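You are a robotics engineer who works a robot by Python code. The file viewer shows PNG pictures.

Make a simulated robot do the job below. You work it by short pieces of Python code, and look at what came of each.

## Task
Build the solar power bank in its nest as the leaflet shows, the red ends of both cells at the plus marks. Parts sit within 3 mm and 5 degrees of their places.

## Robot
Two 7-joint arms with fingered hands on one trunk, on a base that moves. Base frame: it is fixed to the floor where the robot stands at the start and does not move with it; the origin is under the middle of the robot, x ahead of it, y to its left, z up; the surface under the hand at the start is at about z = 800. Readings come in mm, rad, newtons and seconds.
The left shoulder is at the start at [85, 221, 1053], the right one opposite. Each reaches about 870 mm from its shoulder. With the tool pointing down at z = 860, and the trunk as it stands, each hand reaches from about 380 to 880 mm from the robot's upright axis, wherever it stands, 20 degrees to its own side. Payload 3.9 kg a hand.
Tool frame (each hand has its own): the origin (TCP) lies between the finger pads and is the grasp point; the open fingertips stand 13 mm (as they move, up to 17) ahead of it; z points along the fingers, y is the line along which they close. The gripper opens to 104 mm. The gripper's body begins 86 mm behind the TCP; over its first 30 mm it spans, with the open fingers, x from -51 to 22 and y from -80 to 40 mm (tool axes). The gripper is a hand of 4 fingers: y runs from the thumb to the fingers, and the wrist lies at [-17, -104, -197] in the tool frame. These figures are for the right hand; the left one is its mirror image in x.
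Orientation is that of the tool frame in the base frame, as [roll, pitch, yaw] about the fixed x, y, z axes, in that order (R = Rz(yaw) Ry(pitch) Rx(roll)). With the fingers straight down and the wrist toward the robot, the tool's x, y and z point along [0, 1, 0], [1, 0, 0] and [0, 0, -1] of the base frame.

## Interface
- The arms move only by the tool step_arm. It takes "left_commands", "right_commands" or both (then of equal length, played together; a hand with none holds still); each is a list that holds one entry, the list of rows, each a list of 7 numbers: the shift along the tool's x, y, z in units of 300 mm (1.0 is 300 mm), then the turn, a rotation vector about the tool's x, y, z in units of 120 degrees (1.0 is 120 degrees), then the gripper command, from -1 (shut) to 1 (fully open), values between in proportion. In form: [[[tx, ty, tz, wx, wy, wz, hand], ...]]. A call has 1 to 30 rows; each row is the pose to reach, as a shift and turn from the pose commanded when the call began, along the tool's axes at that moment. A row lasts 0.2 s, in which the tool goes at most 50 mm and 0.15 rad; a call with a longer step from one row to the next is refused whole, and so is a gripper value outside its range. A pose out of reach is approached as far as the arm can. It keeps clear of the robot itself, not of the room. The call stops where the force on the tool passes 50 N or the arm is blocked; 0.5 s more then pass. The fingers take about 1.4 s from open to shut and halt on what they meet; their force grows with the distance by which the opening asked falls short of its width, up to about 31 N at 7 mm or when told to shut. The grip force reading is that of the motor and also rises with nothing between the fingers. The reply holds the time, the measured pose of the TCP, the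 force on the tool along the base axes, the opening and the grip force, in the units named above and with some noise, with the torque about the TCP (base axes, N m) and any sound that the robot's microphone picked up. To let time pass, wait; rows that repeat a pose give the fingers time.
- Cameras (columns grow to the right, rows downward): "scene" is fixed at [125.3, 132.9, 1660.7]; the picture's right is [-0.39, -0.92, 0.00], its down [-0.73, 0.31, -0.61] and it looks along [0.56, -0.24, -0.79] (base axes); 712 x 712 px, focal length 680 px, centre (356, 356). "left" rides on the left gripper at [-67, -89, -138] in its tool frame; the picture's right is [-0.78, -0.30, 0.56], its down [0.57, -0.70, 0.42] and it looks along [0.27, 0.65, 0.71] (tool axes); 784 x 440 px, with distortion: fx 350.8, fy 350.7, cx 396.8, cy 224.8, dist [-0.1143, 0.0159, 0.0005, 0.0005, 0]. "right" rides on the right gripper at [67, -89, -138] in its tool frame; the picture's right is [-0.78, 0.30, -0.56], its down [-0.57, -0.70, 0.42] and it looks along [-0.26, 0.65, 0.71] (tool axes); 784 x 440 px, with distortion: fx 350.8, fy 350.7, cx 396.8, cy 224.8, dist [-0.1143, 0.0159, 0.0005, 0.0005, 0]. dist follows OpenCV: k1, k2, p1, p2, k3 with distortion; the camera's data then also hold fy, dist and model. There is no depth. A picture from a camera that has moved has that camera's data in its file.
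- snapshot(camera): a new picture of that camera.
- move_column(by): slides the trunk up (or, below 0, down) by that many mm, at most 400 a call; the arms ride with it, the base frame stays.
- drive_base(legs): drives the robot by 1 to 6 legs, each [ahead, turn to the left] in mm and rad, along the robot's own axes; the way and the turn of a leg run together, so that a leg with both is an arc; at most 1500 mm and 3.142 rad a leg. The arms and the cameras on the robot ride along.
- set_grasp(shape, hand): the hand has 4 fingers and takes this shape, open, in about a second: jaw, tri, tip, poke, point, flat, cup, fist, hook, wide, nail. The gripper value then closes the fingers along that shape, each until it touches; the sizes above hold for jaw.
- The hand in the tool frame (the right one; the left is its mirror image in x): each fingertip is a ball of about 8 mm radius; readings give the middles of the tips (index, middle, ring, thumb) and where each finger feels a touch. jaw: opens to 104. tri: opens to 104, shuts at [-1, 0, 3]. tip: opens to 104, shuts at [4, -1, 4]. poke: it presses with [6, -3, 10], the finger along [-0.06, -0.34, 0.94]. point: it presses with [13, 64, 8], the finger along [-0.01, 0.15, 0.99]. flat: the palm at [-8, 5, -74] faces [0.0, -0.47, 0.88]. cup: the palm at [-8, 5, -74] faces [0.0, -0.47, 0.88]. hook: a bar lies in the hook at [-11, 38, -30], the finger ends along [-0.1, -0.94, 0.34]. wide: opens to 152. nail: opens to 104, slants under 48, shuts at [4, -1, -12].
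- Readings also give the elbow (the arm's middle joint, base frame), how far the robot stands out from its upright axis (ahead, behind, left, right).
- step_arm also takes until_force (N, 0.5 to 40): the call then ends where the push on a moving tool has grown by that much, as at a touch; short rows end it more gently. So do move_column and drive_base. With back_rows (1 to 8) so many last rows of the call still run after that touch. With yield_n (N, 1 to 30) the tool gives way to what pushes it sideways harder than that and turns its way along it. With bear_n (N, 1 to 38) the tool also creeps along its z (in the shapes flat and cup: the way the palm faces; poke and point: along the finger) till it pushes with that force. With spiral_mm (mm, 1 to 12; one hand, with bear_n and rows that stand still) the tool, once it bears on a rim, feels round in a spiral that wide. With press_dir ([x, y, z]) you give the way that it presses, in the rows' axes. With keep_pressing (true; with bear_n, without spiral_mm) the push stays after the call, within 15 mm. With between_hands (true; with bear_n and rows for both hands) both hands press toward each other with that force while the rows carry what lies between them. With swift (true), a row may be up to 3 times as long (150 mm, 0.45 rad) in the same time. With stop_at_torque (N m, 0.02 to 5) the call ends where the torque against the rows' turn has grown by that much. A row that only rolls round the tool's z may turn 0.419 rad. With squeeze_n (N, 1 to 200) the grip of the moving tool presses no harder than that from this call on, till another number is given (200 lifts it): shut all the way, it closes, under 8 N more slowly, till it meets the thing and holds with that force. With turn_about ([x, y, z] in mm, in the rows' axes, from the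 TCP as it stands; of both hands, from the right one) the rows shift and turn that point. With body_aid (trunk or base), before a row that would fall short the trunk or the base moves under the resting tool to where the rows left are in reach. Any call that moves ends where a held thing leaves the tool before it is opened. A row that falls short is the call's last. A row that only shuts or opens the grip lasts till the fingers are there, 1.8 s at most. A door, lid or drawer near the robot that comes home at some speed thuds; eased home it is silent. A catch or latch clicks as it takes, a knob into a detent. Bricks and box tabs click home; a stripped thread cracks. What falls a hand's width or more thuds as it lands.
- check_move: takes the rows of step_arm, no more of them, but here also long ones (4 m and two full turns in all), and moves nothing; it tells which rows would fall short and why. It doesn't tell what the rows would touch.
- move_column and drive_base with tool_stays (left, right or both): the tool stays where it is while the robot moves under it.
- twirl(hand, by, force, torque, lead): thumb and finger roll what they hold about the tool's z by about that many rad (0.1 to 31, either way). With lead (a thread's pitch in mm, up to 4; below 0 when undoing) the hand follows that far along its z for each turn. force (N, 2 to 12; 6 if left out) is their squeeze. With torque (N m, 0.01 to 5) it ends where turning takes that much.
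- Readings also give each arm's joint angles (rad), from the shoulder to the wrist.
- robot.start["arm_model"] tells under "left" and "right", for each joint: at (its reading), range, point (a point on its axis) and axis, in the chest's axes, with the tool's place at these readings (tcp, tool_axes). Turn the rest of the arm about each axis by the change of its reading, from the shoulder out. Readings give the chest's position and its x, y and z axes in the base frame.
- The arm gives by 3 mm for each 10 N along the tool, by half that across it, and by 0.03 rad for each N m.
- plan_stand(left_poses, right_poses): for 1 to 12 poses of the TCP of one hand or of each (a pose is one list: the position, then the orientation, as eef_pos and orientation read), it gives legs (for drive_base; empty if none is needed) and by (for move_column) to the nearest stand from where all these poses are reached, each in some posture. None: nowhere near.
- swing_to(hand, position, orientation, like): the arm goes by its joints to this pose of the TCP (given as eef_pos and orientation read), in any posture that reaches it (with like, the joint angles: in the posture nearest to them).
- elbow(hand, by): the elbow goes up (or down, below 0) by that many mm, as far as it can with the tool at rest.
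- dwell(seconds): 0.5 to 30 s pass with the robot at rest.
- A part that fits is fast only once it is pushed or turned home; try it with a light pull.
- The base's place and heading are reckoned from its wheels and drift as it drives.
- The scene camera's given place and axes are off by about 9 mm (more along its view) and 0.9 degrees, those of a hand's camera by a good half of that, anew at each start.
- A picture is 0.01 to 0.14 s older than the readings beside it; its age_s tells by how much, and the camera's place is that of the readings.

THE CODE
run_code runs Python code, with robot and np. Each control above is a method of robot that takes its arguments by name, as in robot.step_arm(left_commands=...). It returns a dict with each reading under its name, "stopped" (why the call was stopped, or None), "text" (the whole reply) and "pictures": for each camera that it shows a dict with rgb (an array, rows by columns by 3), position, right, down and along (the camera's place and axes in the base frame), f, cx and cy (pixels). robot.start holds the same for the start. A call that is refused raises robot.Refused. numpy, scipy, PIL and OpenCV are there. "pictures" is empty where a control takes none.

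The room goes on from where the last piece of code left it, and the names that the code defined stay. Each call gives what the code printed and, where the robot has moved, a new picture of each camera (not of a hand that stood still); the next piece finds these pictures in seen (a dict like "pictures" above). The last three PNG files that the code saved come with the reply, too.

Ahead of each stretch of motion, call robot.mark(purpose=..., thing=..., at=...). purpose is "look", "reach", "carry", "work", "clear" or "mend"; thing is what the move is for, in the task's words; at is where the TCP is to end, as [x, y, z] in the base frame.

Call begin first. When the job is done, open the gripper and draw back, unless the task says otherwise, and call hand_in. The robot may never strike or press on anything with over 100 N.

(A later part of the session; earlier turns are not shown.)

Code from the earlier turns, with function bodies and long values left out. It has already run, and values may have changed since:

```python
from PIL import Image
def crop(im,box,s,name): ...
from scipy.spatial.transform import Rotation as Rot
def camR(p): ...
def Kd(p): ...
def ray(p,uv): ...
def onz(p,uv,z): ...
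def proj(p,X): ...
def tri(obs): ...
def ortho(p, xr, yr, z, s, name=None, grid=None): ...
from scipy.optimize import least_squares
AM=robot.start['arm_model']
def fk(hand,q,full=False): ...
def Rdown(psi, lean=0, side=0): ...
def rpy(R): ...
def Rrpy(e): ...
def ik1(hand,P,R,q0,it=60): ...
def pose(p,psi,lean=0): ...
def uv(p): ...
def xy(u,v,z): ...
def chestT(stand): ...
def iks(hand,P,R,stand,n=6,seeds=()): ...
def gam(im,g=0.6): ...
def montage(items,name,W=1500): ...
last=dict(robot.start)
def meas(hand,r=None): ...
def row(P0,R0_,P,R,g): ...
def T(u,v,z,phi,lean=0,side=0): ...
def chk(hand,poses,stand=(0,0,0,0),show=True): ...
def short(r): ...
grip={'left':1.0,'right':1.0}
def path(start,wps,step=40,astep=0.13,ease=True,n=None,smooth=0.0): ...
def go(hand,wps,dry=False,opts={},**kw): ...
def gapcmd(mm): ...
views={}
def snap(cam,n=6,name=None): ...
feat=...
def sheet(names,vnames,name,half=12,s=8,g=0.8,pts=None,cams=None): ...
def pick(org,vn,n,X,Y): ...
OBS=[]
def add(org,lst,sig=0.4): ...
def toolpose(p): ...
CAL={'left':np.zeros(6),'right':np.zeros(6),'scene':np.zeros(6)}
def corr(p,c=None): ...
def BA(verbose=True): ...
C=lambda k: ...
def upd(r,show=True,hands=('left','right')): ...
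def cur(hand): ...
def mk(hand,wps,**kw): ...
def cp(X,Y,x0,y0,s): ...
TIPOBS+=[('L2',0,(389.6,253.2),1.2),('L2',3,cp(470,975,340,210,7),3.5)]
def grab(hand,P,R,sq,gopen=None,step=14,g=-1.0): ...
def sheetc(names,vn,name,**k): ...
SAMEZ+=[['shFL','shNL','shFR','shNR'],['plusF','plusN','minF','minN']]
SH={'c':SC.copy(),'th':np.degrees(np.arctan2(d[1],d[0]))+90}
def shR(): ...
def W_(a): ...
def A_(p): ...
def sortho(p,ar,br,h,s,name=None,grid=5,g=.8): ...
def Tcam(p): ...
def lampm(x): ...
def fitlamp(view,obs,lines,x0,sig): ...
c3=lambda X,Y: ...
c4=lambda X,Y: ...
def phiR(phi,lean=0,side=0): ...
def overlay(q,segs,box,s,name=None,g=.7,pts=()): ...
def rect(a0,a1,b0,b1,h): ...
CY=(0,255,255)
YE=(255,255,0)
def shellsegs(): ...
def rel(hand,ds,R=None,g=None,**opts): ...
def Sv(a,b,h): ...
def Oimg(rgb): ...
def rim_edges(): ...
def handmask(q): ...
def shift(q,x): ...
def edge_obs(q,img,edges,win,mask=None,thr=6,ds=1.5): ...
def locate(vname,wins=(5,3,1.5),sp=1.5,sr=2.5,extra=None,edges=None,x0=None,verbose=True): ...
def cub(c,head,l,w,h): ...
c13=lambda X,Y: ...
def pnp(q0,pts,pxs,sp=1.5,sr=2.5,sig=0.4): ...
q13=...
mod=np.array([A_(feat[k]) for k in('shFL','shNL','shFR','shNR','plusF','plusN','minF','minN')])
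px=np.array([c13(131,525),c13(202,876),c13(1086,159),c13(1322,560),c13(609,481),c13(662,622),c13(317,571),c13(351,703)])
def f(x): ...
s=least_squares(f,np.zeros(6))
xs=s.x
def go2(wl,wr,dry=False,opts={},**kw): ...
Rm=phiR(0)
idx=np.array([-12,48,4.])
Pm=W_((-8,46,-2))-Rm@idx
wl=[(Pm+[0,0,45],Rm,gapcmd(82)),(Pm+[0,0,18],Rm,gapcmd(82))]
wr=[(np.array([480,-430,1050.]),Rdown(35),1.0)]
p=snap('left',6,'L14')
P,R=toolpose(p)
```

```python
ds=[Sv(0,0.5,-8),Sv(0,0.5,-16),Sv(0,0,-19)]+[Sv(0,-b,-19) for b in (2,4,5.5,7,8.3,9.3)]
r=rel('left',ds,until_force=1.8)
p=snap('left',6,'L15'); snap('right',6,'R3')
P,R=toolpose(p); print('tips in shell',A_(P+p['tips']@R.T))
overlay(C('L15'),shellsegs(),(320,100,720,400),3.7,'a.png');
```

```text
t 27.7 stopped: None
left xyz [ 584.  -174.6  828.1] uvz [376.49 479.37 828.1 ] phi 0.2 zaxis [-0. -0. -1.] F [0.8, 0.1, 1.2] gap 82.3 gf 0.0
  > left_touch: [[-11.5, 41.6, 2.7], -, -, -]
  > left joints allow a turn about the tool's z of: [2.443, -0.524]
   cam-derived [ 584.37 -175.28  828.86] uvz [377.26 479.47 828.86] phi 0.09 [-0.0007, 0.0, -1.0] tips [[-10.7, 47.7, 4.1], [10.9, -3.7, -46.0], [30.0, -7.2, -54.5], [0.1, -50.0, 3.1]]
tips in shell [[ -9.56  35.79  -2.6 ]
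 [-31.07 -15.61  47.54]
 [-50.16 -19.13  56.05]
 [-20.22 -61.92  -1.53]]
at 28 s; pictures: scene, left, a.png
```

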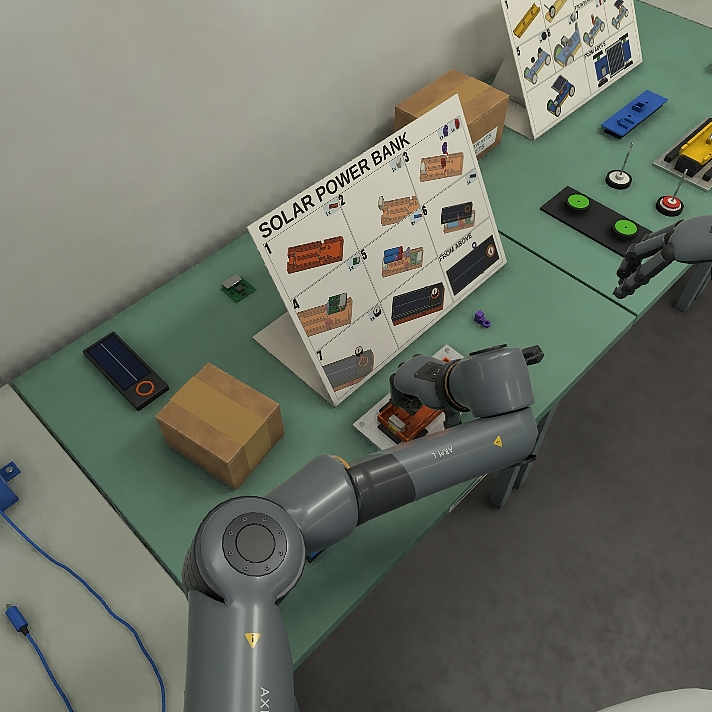

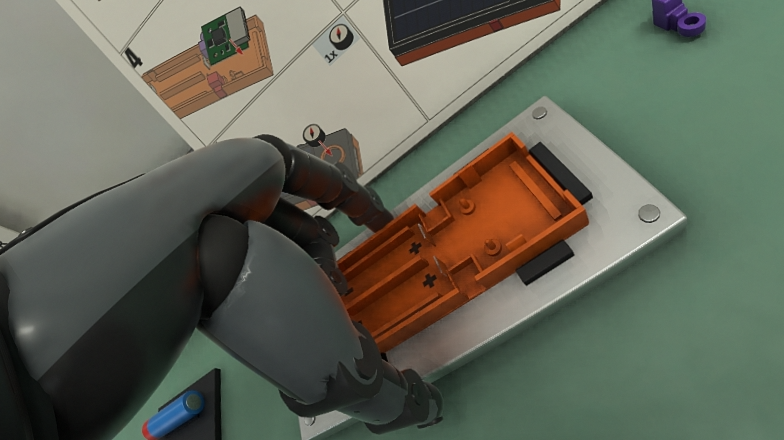

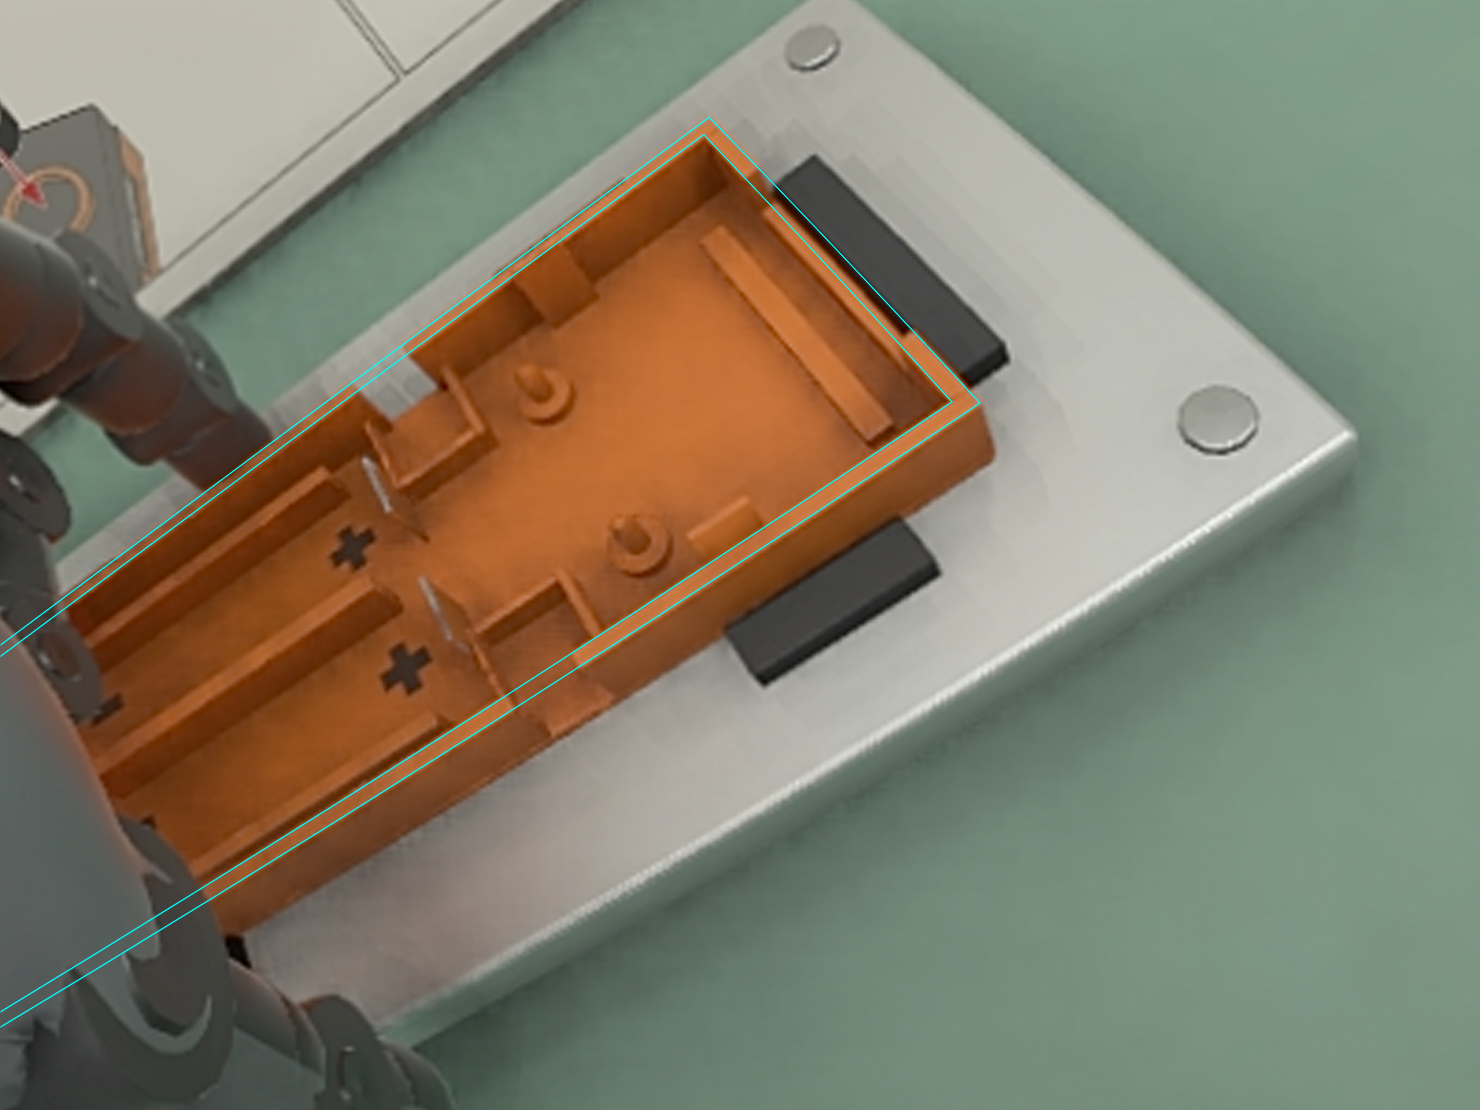

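```python
locate('L15')
q=C('R2')
for px in [(0,193),(20,225),(40,275),(56,325),(50,348),(30,368),(0,382)]: print(px,onz(q,px,60),onz(q,px,150))
for px in [(93,207),(112,224),(122,218),(275,387),(296,403)]: print('leg',onz(q,px,0),uv(onz(q,px,0)))
montage([(gam(views['L14']['rgb'],.7),(660,12,728,78),11),(gam(views['L15']['rgb'],.7),(645,0,713,45),11),(gam(views['R2']['rgb'],.7),(375,210,410,245),14)],'a.png',W=1520)
crop(gam(views['L15']['rgb'],.8),(195,0,295,110),10,'b.png')
```

```text
L15 n 161 rms px 0.48 dx [-0.01  0.02  0.14  0.16 -0.45  0.03] tool in shell [-20.21 -11.86   1.72] read [-20.19 -11.92   1.54] eef [-20.96 -12.01   0.78]
(0, 193) [181.25 272.82  60.  ] [195.19 217.26 150.  ]
(20, 225) [209.01 165.    60.  ] [220.75 117.97 150.  ]
(40, 275) [224.23  11.57  60.  ] [234.76 -23.31 150.  ]
(56, 325) [ 226.8  -129.43   60.  ] [ 237.13 -153.14  150.  ]
(50, 348) [ 200.31 -179.96   60.  ] [ 212.74 -199.68  150.  ]
(30, 368) [ 150.21 -209.25   60.  ] [ 166.61 -226.64  150.  ]
(0, 382) [  89.75 -215.19   60.  ] [ 110.93 -232.11  150.  ]
leg [391.66 204.91   0.  ] [-47.11 439.5    0.  ]
leg [427.67 134.5    0.  ] [ 31.6  447.21   0.  ]
leg [459.42 146.99   0.  ] [ 31.62 481.32   0.  ]
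leg [ 688.09 -532.94    0.  ] [748.04 444.88   0.  ]
leg [ 725.73 -610.63    0.  ] [834.13 451.43   0.  ]
at 28 s; pictures: a.png, b.png
```

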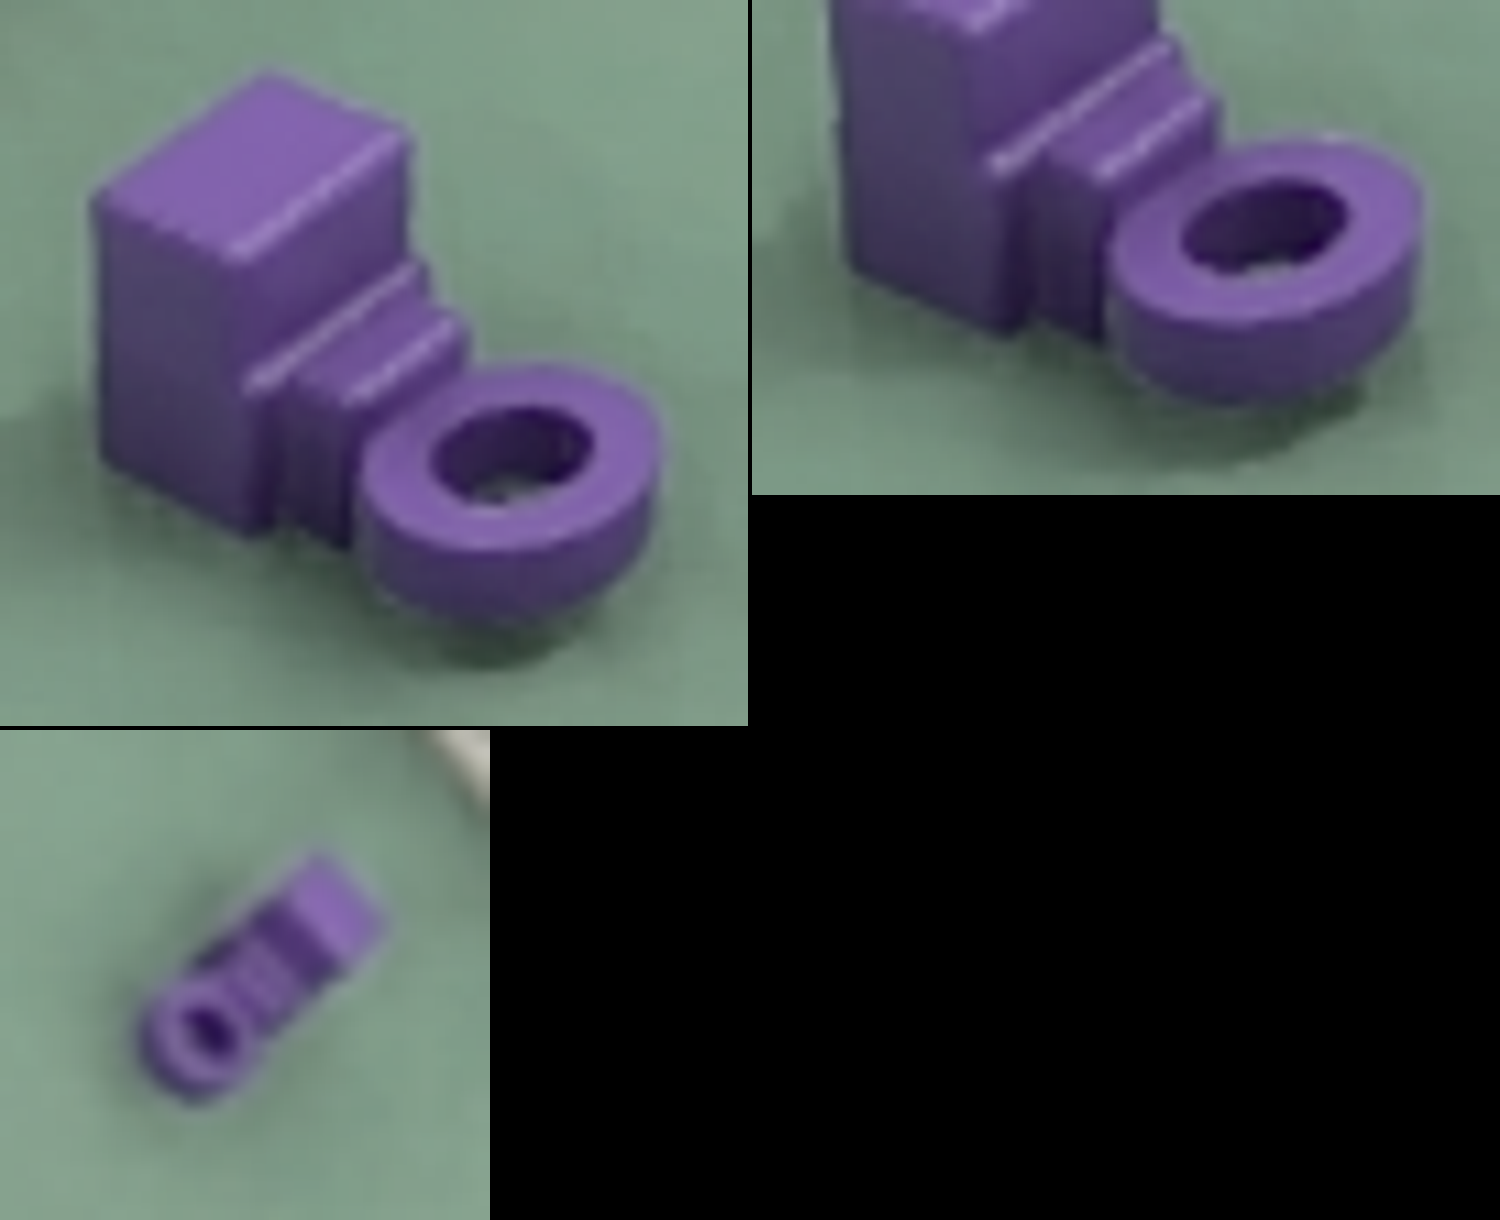

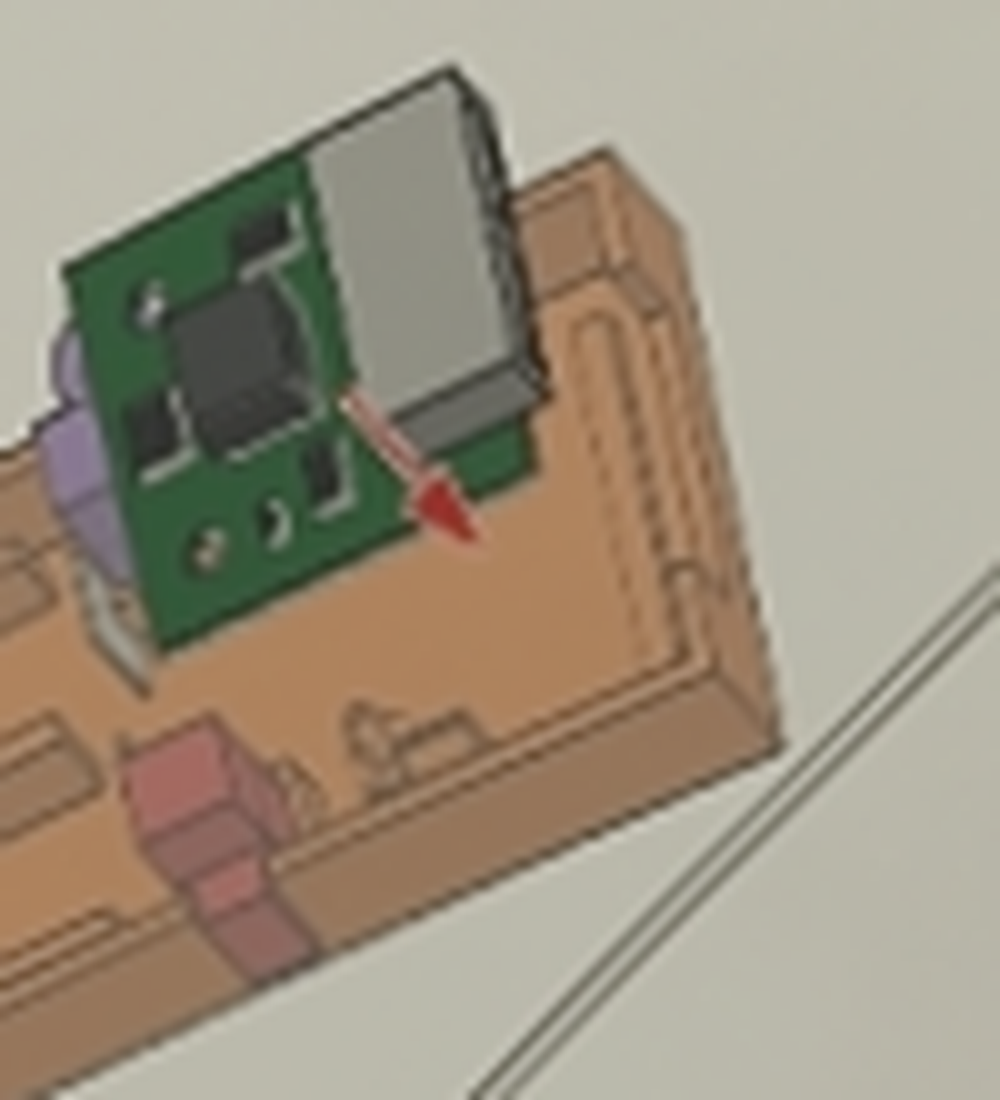

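```python
robot.mark(purpose='clear',thing='left hand off the shell, up and back',at=[480,215,1000])
P0,R0_=cur('left')
wl=[(P0+Sv(0,4,0),R0_),(P0+Sv(0,5,25),R0_),(P0+Sv(-10,0,110),R0_,gapcmd(70)),(np.array([500,80,1000.]),Rdown(-25),gapcmd(50)),(np.array([480,215,1000.]),Rdown(-50),gapcmd(40))]
rows,ps=mk('left',wl[1:],smooth=0.3)
first=row(P0,R0_,P0+Sv(0,4,1),R0_,grip['left'])
rows=[first]+[row(P0,R0_,p[0]+Sv(0,4,0)*max(0,1-i/3),p[1],p[2]) for i,p in enumerate(ps)]
print(len(rows),robot.check_move(left_commands=[rows])['text'].split('\n')[0])
r=upd(robot.step_arm(left_commands=[rows])); grip['left']=rows[-1][6]
snap('left',8,'L16'); snap('right',8,'R4'); snap('scene',8,'S3')
q=C('L16'); crop(gam(q['rgb'],.8),(300,0,784,300),3,'a.png')
```

```text
16 every row is in reach
t 31.4 stopped: None
left xyz [479.2 219.4 998.5] uvz [-28.51 526.27 998.5 ] phi -71.3 zaxis [-0.   -0.01 -1.  ] F [-0.7, -0.8, -0.3] gap 38.5 gf 0.1
right xyz [ 479.3 -429.8 1052.1] uvz [ 575.56  288.43 1052.1 ] phi 13.6 zaxis [-0.01 -0.   -1.  ] F [-1.0, 0.1, 0.2] gap 103.9 gf 0.0
  > left joints allow a turn about the tool's z of: [2.967, -3.316]
   cam-derived [ 477.37  217.59 1000.28] uvz [ -27.5   523.9  1000.28] phi -71.27 [-0.0017, -0.0067, -1.0] tips [[-8.9, 26.5, 5.4], [10.9, -3.7, -46.0], [29.6, -7.3, -53.7], [-0.1, -29.0, 3.5]]
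   cam-derived [ 477.94 -431.17 1052.09] uvz [ 576.34  286.66 1052.09] phi 13.56 [-0.0038, -0.0017, -1.0] tips [[11.8, 59.2, 3.5], [-10.9, 60.2, 3.6], [-35.9, 59.6, 0.1], [-0.1, -60.2, 1.3]]
at 31 s; pictures: scene, left, a.png
```

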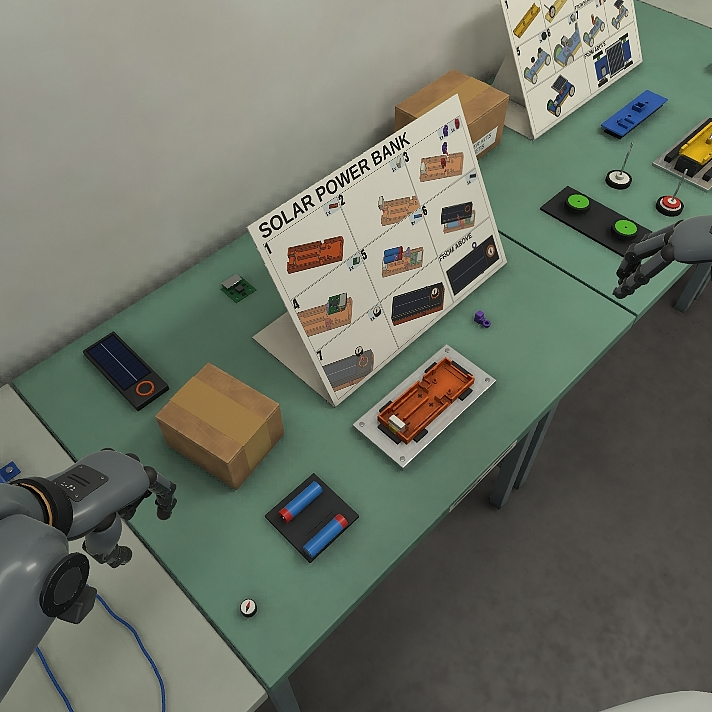

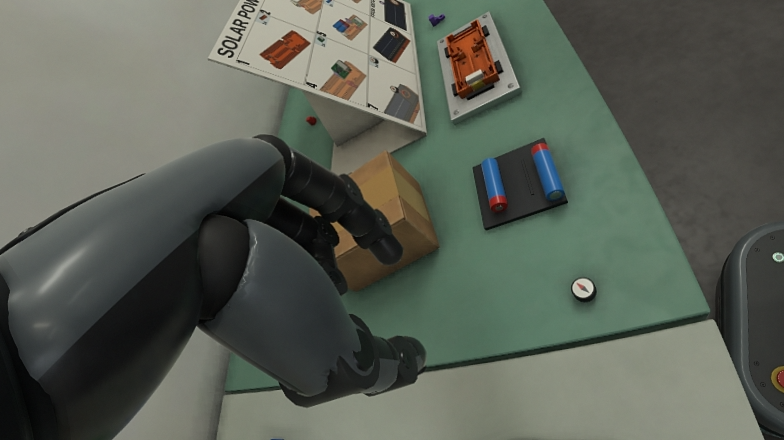

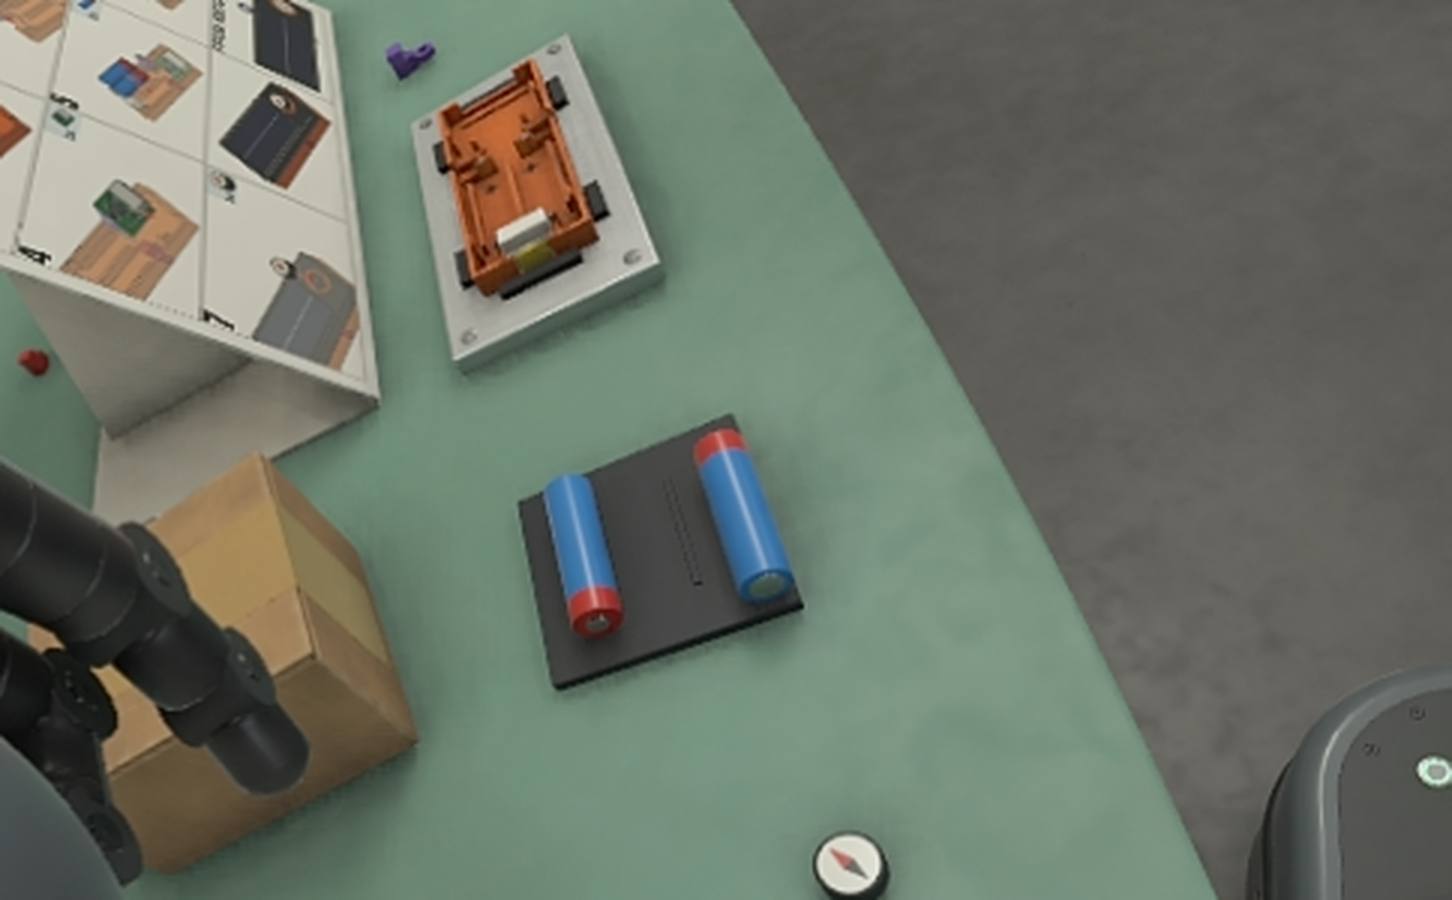

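```python
q=C('L16')
b=onz(q,cp(34,361,300,0,3),812); print('button',b,uv(b))
montage([(gam(views['L16']['rgb'],.6),(296,105,326,135),20),(gam(views['L16']['rgb'],.7),(200,0,440,190),3.7)],'a.png',W=1520)
oa=sheetc(['scrFL','scrNL','scrFR','scrNR','plFL','plNL','plFR'],['L16','R2','L14','L15'],'b.png',half=11,s=9)
ob=sheetc(['plNR','matFL','matFR','matNR','comp','leafBL','leafFoot'],['L16','R2','L14','L15'],'c.png',half=11,s=9)
for px in [(208,58),(426,134),(334,146),(339,149)]:
    print(px,[uv(onz(q,px,z)) for z in (803,1058)])
print(uv(tri([(C('L16'),(208,58)),(C('S0'),(247.5,227))])[0]),uv(tri([(C('R2'),(614,146)),(C('S0'),(458,93.5))])[0]))
print(uv(onz(C('L0'),(553,39),803)))
```

```text
button [ 967.49 -152.63  812.  ] [496.6  844.23 812.  ]
(208, 58) [array([1809.43, 1923.29,  803.  ]), array([ 343.96,  771.4 , 1058.  ])]
(426, 134) [array([299.26, 586.08, 803.  ]), array([  -0.56,  466.34, 1058.  ])]
(334, 146) [array([385.45, 775.55, 803.  ]), array([  19.1 ,  509.57, 1058.  ])]
(339, 149) [array([369.65, 761.81, 803.  ]), array([  15.5 ,  506.43, 1058.  ])]
[ 297.54  734.22 1065.9 ] [ 720.32  736.4  1067.77]
[382.06 766.9  803.  ]
at 31 s; pictures: a.png, b.png, c.png
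```

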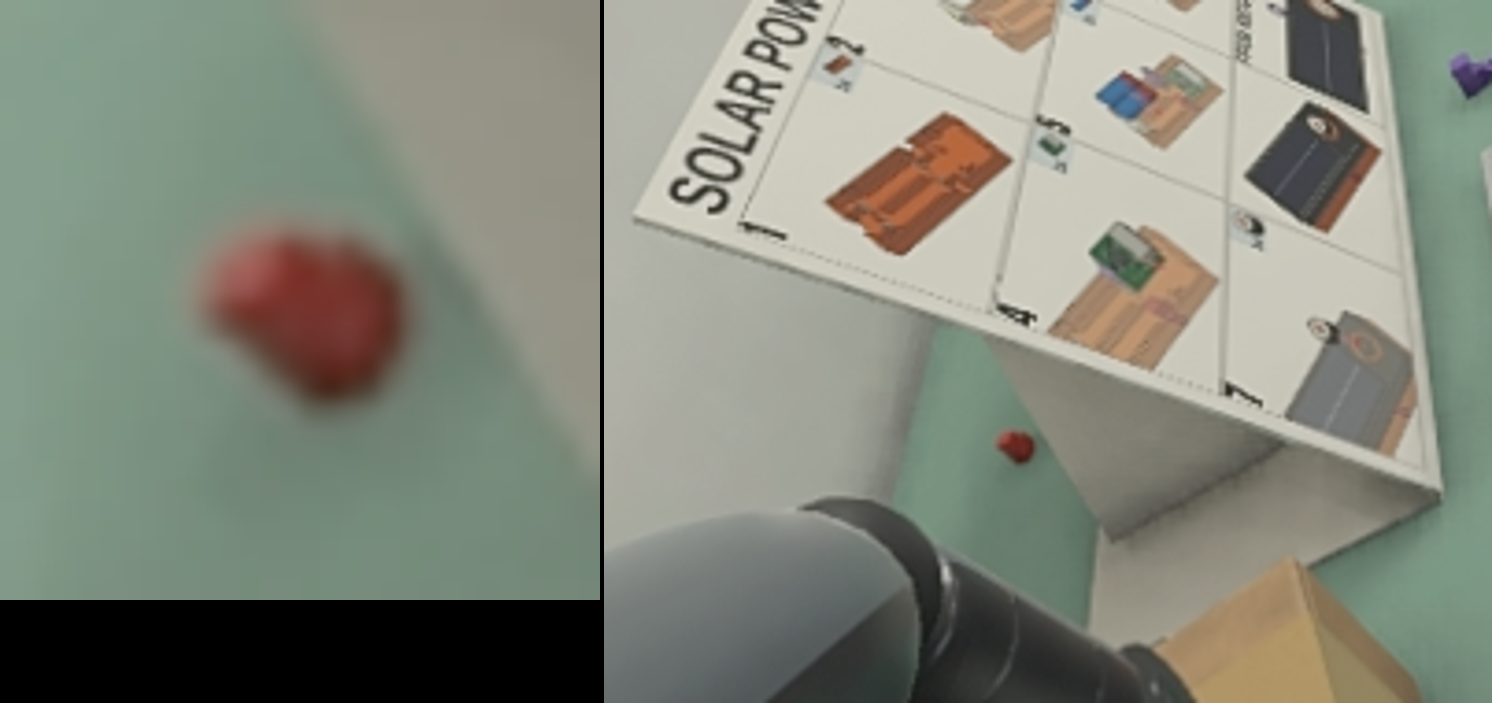

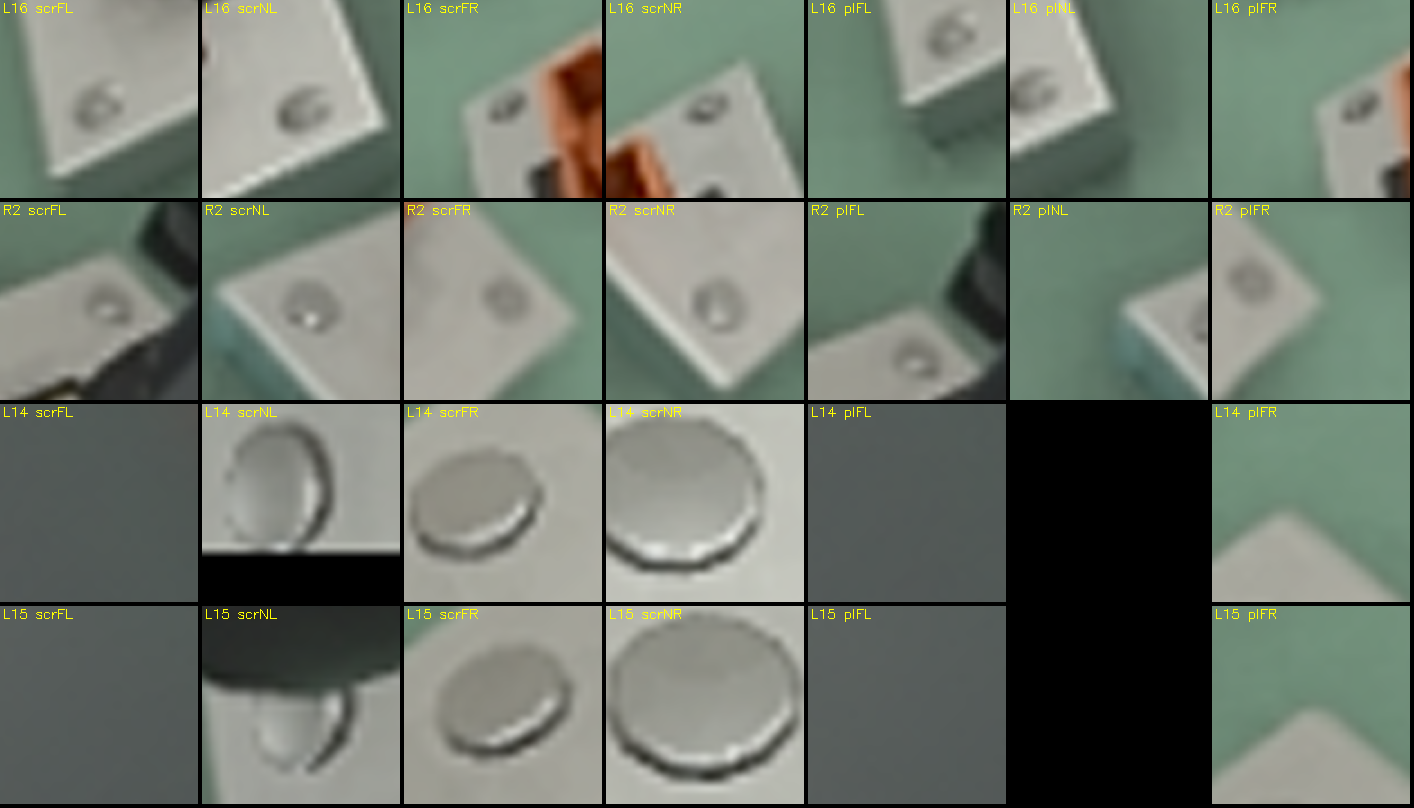

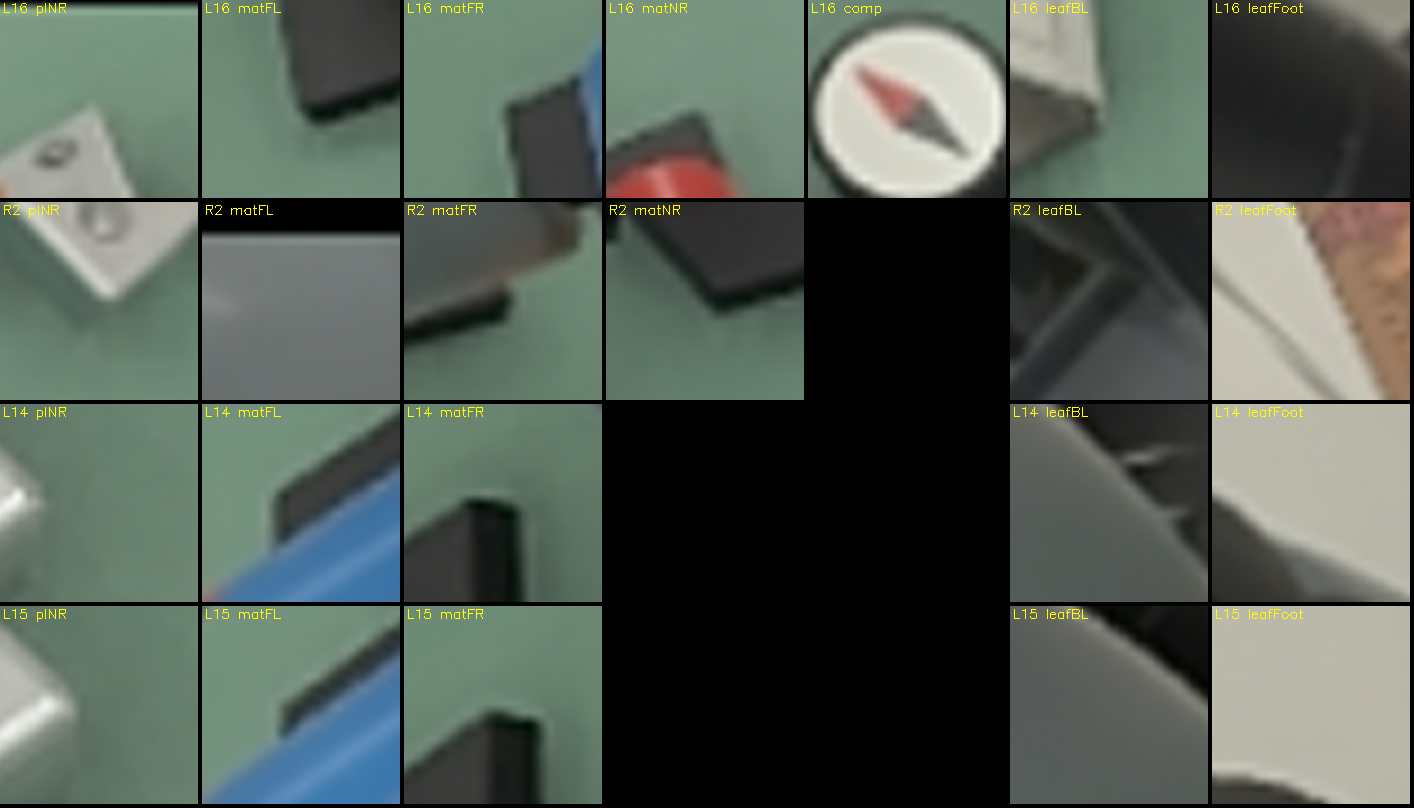

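```python
add(oa,[('L16','scrFL',98,108),('L16','scrNL',304,109),('L16','scrFR',507,107),('L16','scrNR',708,107),('L16','plFL',903,106),('L16','plNL',1116,108),('L16','plFR',1313,105),
 ('R2','scrFL',108,304),('R2','scrNL',312,307),('R2','scrFR',507,299),('R2','scrNR',719,305),('R2','plFL',920,303),('R2','plNL',1119,307),('R2','plFR',1327,299)],0.45)
add(oa,[('L14','scrNL',275,489),('L14','scrFR',475,499),('L14','scrNR',673,484),('L14','plFR',1287,506),('L15','scrFR',502,697),('L15','scrNR',703,691),('L15','plFR',1315,701)],0.6)
add(ob,[('L16','plNR',95,103),('R2','plNR',107,303),('L16','matFL',303,108),('L16','matFR',501,106),('L16','matNR',701,109),('R2','matNR',714,297),('L14','matFL',273,494),('L14','matFR',472,496),('L15','matFL',280,708),('L15','matFR',492,709),('L16','leafBL',1101,100)],0.5)
add(ob,[('L16','comp',910,111)],0.3)
JIT={}
def BA(verbose=True):
    names=sorted({o[1] for o in OBS}); cams=['left','right','scene']
    vs=sorted({o[0] for o in OBS if views[o[0]]['cam']!='scene'})
    nb=18+3*len(names)
    x0=np.r_[np.concatenate([CAL[c] for c in cams]),np.concatenate([feat[n] for n in names]),np.concatenate([JIT.get(v,np.zeros(6)) for v in vs])]
    byv={}
    for i,o in enumerate(OBS): byv.setdefault(o[0],[]).append(o)
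    def f(x):
        Cc={c:x[6*i:6*i+6] for i,c in enumerate(cams)}; X={n:x[18+3*i:21+3*i] for i,n in enumerate(names)}
        r=[]
        for v,os_ in byv.items():
            q=corr(views[v],Cc[views[v]['cam']])
            if v in vs:
                j=x[nb+6*vs.index(v):nb+6*vs.index(v)+6]; q=shift(q,j)
            r.append(((proj(q,[X[o[1]] for o in os_])-[o[2] for o in os_])/np.array([[o[3]] for o in os_])).ravel())
        for v,i,px,s in TIPOBS:
            P,R=toolpose(views[v]); r.append((proj(corr(views[v],Cc[views[v]['cam']]),P+R@views[v]['tips'][i])[0]-px)/s)
        for g in SAMEZ:
            z=np.array([X[n][2] for n in g]); r.append((z-z.mean())/0.2)
        for c in cams: r.append(Cc[c]/(np.array([5,5,8,9,9,9]) if c=='scene' else np.array([3,3,5,5,5,5])))
        r.append((x[nb:].reshape(-1,6)/[.7,.7,.6,1.3,1.3,1.5]).ravel())
        return np.concatenate(r)
    s=least_squares(f,x0,loss='soft_l1',max_nfev=15)
    sd=np.sqrt(np.diag(np.linalg.inv(s.jac.T@s.jac)))
    for i,c in enumerate(cams): CAL[c]=s.x[6*i:6*i+6]; print(c,CAL[c],'+-',sd[6*i:6*i+6])
    for i,n in enumerate(names):
        feat[n]=s.x[18+3*i:21+3*i]
        if verbose: print(n,feat[n],sd[18+3*i:21+3*i])
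    for i,v in enumerate(vs): JIT[v]=s.x[nb+6*i:nb+6*i+6]
    print({v:j.round(1).tolist() for v,j in JIT.items()}); print('rms',np.sqrt(np.mean(s.fun[:2*len(OBS)]**2)),'tips',s.fun[2*len(OBS):2*len(OBS)+2*len(TIPOBS)])
BA(False)
sh=np.array([feat[k] for k in ('shFL','shNL','shFR','shNR')]); d=(sh[2]+sh[3]-sh[0]-sh[1])/2
print(sh.mean(0),np.linalg.norm(d),np.degrees(np.arctan2(d[1],d[0]))+90,feat['comp'],feat['matFL'],feat['plFL'])
def skel(hand,q,stand):
    Rc,tc=chestT(stand); P,Tm,pts,axs=fk(hand,q,True)
    return Rc@P+tc,Rc@Tm,pts@Rc.T+tc,axs@Rc.T
ims=[]
for vn,qj in (('S1',[1.157,1.215,-1.049,2.466,1.026,-1.927,2.066]),('S3',last['left_joint angles'])):
    P,Tm,pts,axs=skel('left',qj,(0,0,0,1047.5))
    segs=[(YE,list(pts[1:])+[P])]+[(CY,[p-40*a,p+40*a]) for p,a in zip(pts[2:],axs[2:])]
    ims.append(overlay(C(vn),segs,(0,400,400,712),1.9,g=1))
Image.fromarray(np.hstack(ims)).save('a.png')
```

```text
left [ 3.8   0.49  5.13  4.65  1.72 -3.28] +- [0.61 0.61 1.19 1.91 1.7  1.65]
right [-3.14  0.29 -9.97 -3.52 -2.06  1.78] +- [1.69 1.57 1.63 3.04 3.11 2.12]
scene [ 2.51 -8.15  8.74 -6.77  5.43  7.7 ] +- [3.12 4.64 2.06 4.64 3.01 2.46]
{'L0': [-0.2, 0.5, -0.3, 0.5, 0.4, 0.9], 'L1': [-0.2, -0.0, 0.3, 0.1, 0.3, -0.6], 'L14': [-0.2, -0.8, -0.4, -0.9, -0.2, 0.1], 'L15': [0.2, 0.4, -0.0, 0.1, -0.2, -0.3], 'L16': [0.3, -0.1, 0.2, -0.3, -0.3, 0.3], 'L2': [-0.2, -0.3, -0.0, -0.2, -0.1, 0.2], 'L4': [0.4, 0.3, 0.2, 0.4, -0.3, -0.3], 'R0': [-0.0, 0.1, 0.0, -0.2, -0.2, 0.1], 'R2': [-0.1, -0.0, -0.0, 0.0, 0.5, -0.3]}
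rms 0.43751665843577225 tips [ 1.76 -0.68 -0.35  0.11  0.13 -0.09  0.08  0.2 ]
[ 604.1  -188.77  826.7 ] 150.24241430639535 21.644761880011472 [424.13 145.74 811.64] [531.32  88.78 806.23] [611.41 -73.35 812.8 ]
at 31 s; pictures: a.png
```

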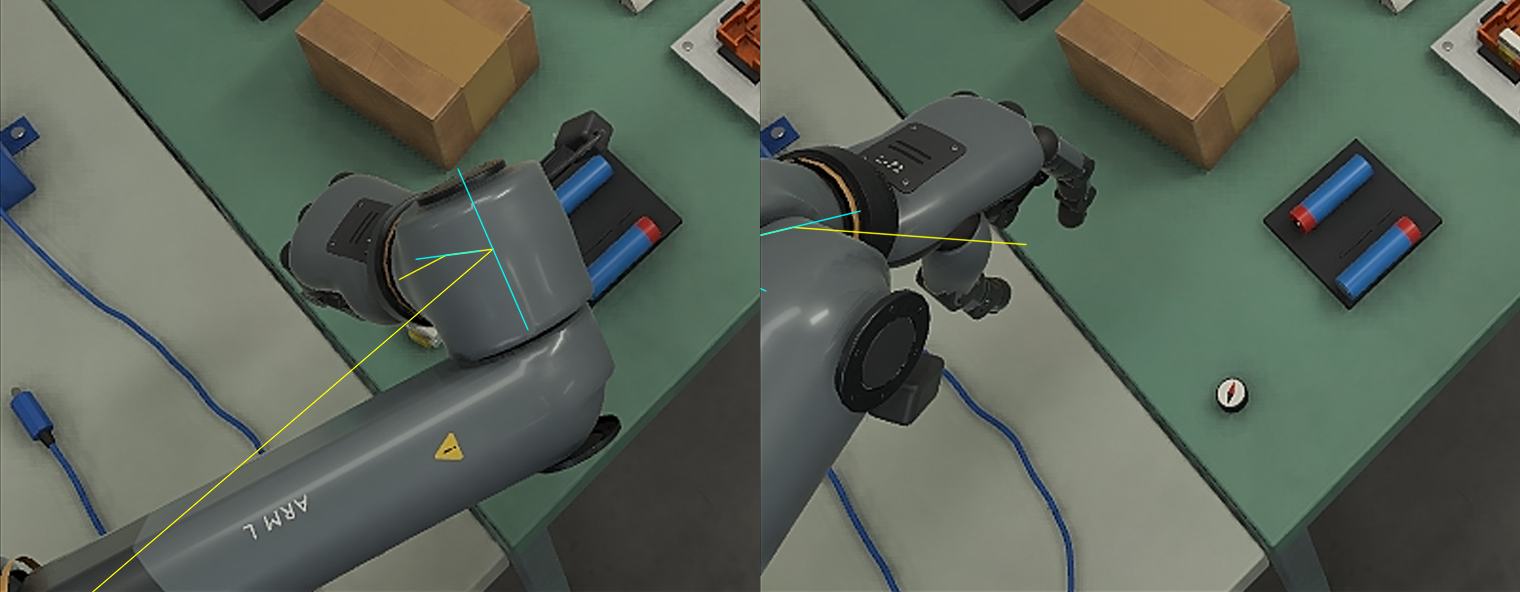

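```python
SH['c']=sh.mean(0).copy(); SH['th']=np.degrees(np.arctan2(d[1],d[0]))+90
def line3(va,pa,vb,pb,zs):
    def pl(v,p):
        o,r1=ray(C(v),p[0]);_,r2=ray(C(v),p[1]); n=np.cross(r1,r2); return n,n@o
    n1,d1=pl(va,pa);n2,d2=pl(vb,pb)
    return [uv(np.linalg.solve([n1,n2,[0,0,1]],[d1,d2,z])) for z in zs]
c16=lambda X,Y:cp(X-604,Y,200,0,3.7)
print('strut edge',line3('L16',[c16(1113,541),c16(985,340)],'L0',[(553,39),(552.5,2)],(805,900,960,1000)))
print('strut foot',uv(onz(C('L16'),c16(1113,541),805)),uv(onz(C('L0'),(553,39),805)))
for n,o in dict(boxNL=[('L1',(531,127)),('S0',(231,463)),('L0',(539,191.5))],boxNR=[('L1',(715,14)),('S0',(280,404)),('L0',(579.5,106))],boxFL=[('L1',(457.5,35.5)),('S0',(155,416.5)),('L0',(442.5,169))],boxFR=[('S0',(209,362.5)),('L0',(481,100))]).items():
    print(n,uv(tri([(C(v),p) for v,p in o])[0]))
print('wall',[uv(onz(C('S0'),p,802)) for p in [(11,384),(120,315),(240,240)]])
print('table edge',[uv(onz(C('S0'),p,802)) for p in [(268,687),(560,398),(636,317)]])
print('board',[uv(onz(C('S0'),(213+(X-908)/10-.5,265+(Y-454)/10-.5),805)) for X,Y in [(978,698),(1143,838),(1345,705)]])
m=AM['left']; p4,a4,p5,a5=[np.array(x) for x in (m['point'][4],m['axis'][4],m['point'][5],m['axis'][5])]
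t=np.linalg.lstsq(np.array([a4,-a5]).T,p5-p4,rcond=None)[0]; print('J5/J6',t)
p2,a2,p3,a3=[np.array(x) for x in (m['point'][2],m['axis'][2],m['point'][3],m['axis'][3])]
print('J3/J4',np.linalg.lstsq(np.array([a2,-a3]).T,p3-p2,rcond=None)[0],'J4/J5',np.linalg.lstsq(np.array([a3,-a4]).T,p4-p3,rcond=None)[0])
m=AM['right']; p4,a4,p5,a5=[np.array(x) for x in (m['point'][4],m['axis'][4],m['point'][5],m['axis'][5])]
print('R J5/J6',np.linalg.lstsq(np.array([a4,-a5]).T,p5-p4,rcond=None)[0])
crop(gam(views['L16']['rgb'],.7),(660,180,784,440),4,'a.png')
```

```text
strut edge [array([381.99, 767.21, 805.  ]), array([385.1 , 741.79, 900.  ]), array([387.07, 725.73, 960.  ]), array([ 388.38,  715.02, 1000.  ])]
strut foot [375.84 764.04 805.  ] [379.56 765.64 805.  ]
boxNL [110.25 580.15 883.55]
boxNR [215.79 604.76 880.22]
boxFL [ 85.04 708.9  878.65]
boxFR [190.62 728.64 881.01]
wall [array([-23.07, 966.24, 802.  ]), array([172.58, 967.33, 802.  ]), array([426.25, 966.79, 802.  ])]
table edge [array([-20.63, 363.67, 802.  ]), array([551.24, 358.13, 802.  ]), array([773.56, 362.71, 802.  ])]
board [array([324.11, 895.08, 805.  ]), array([324.01, 850.42, 805.  ]), array([367.3, 849.8, 805. ])]
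J5/J6 [-231.75   61.59]
J3/J4 [-202.37   -0.01] J4/J5 [  0.07 109.05]
R J5/J6 [231.74 -61.55]
at 31 s; pictures: a.png
```

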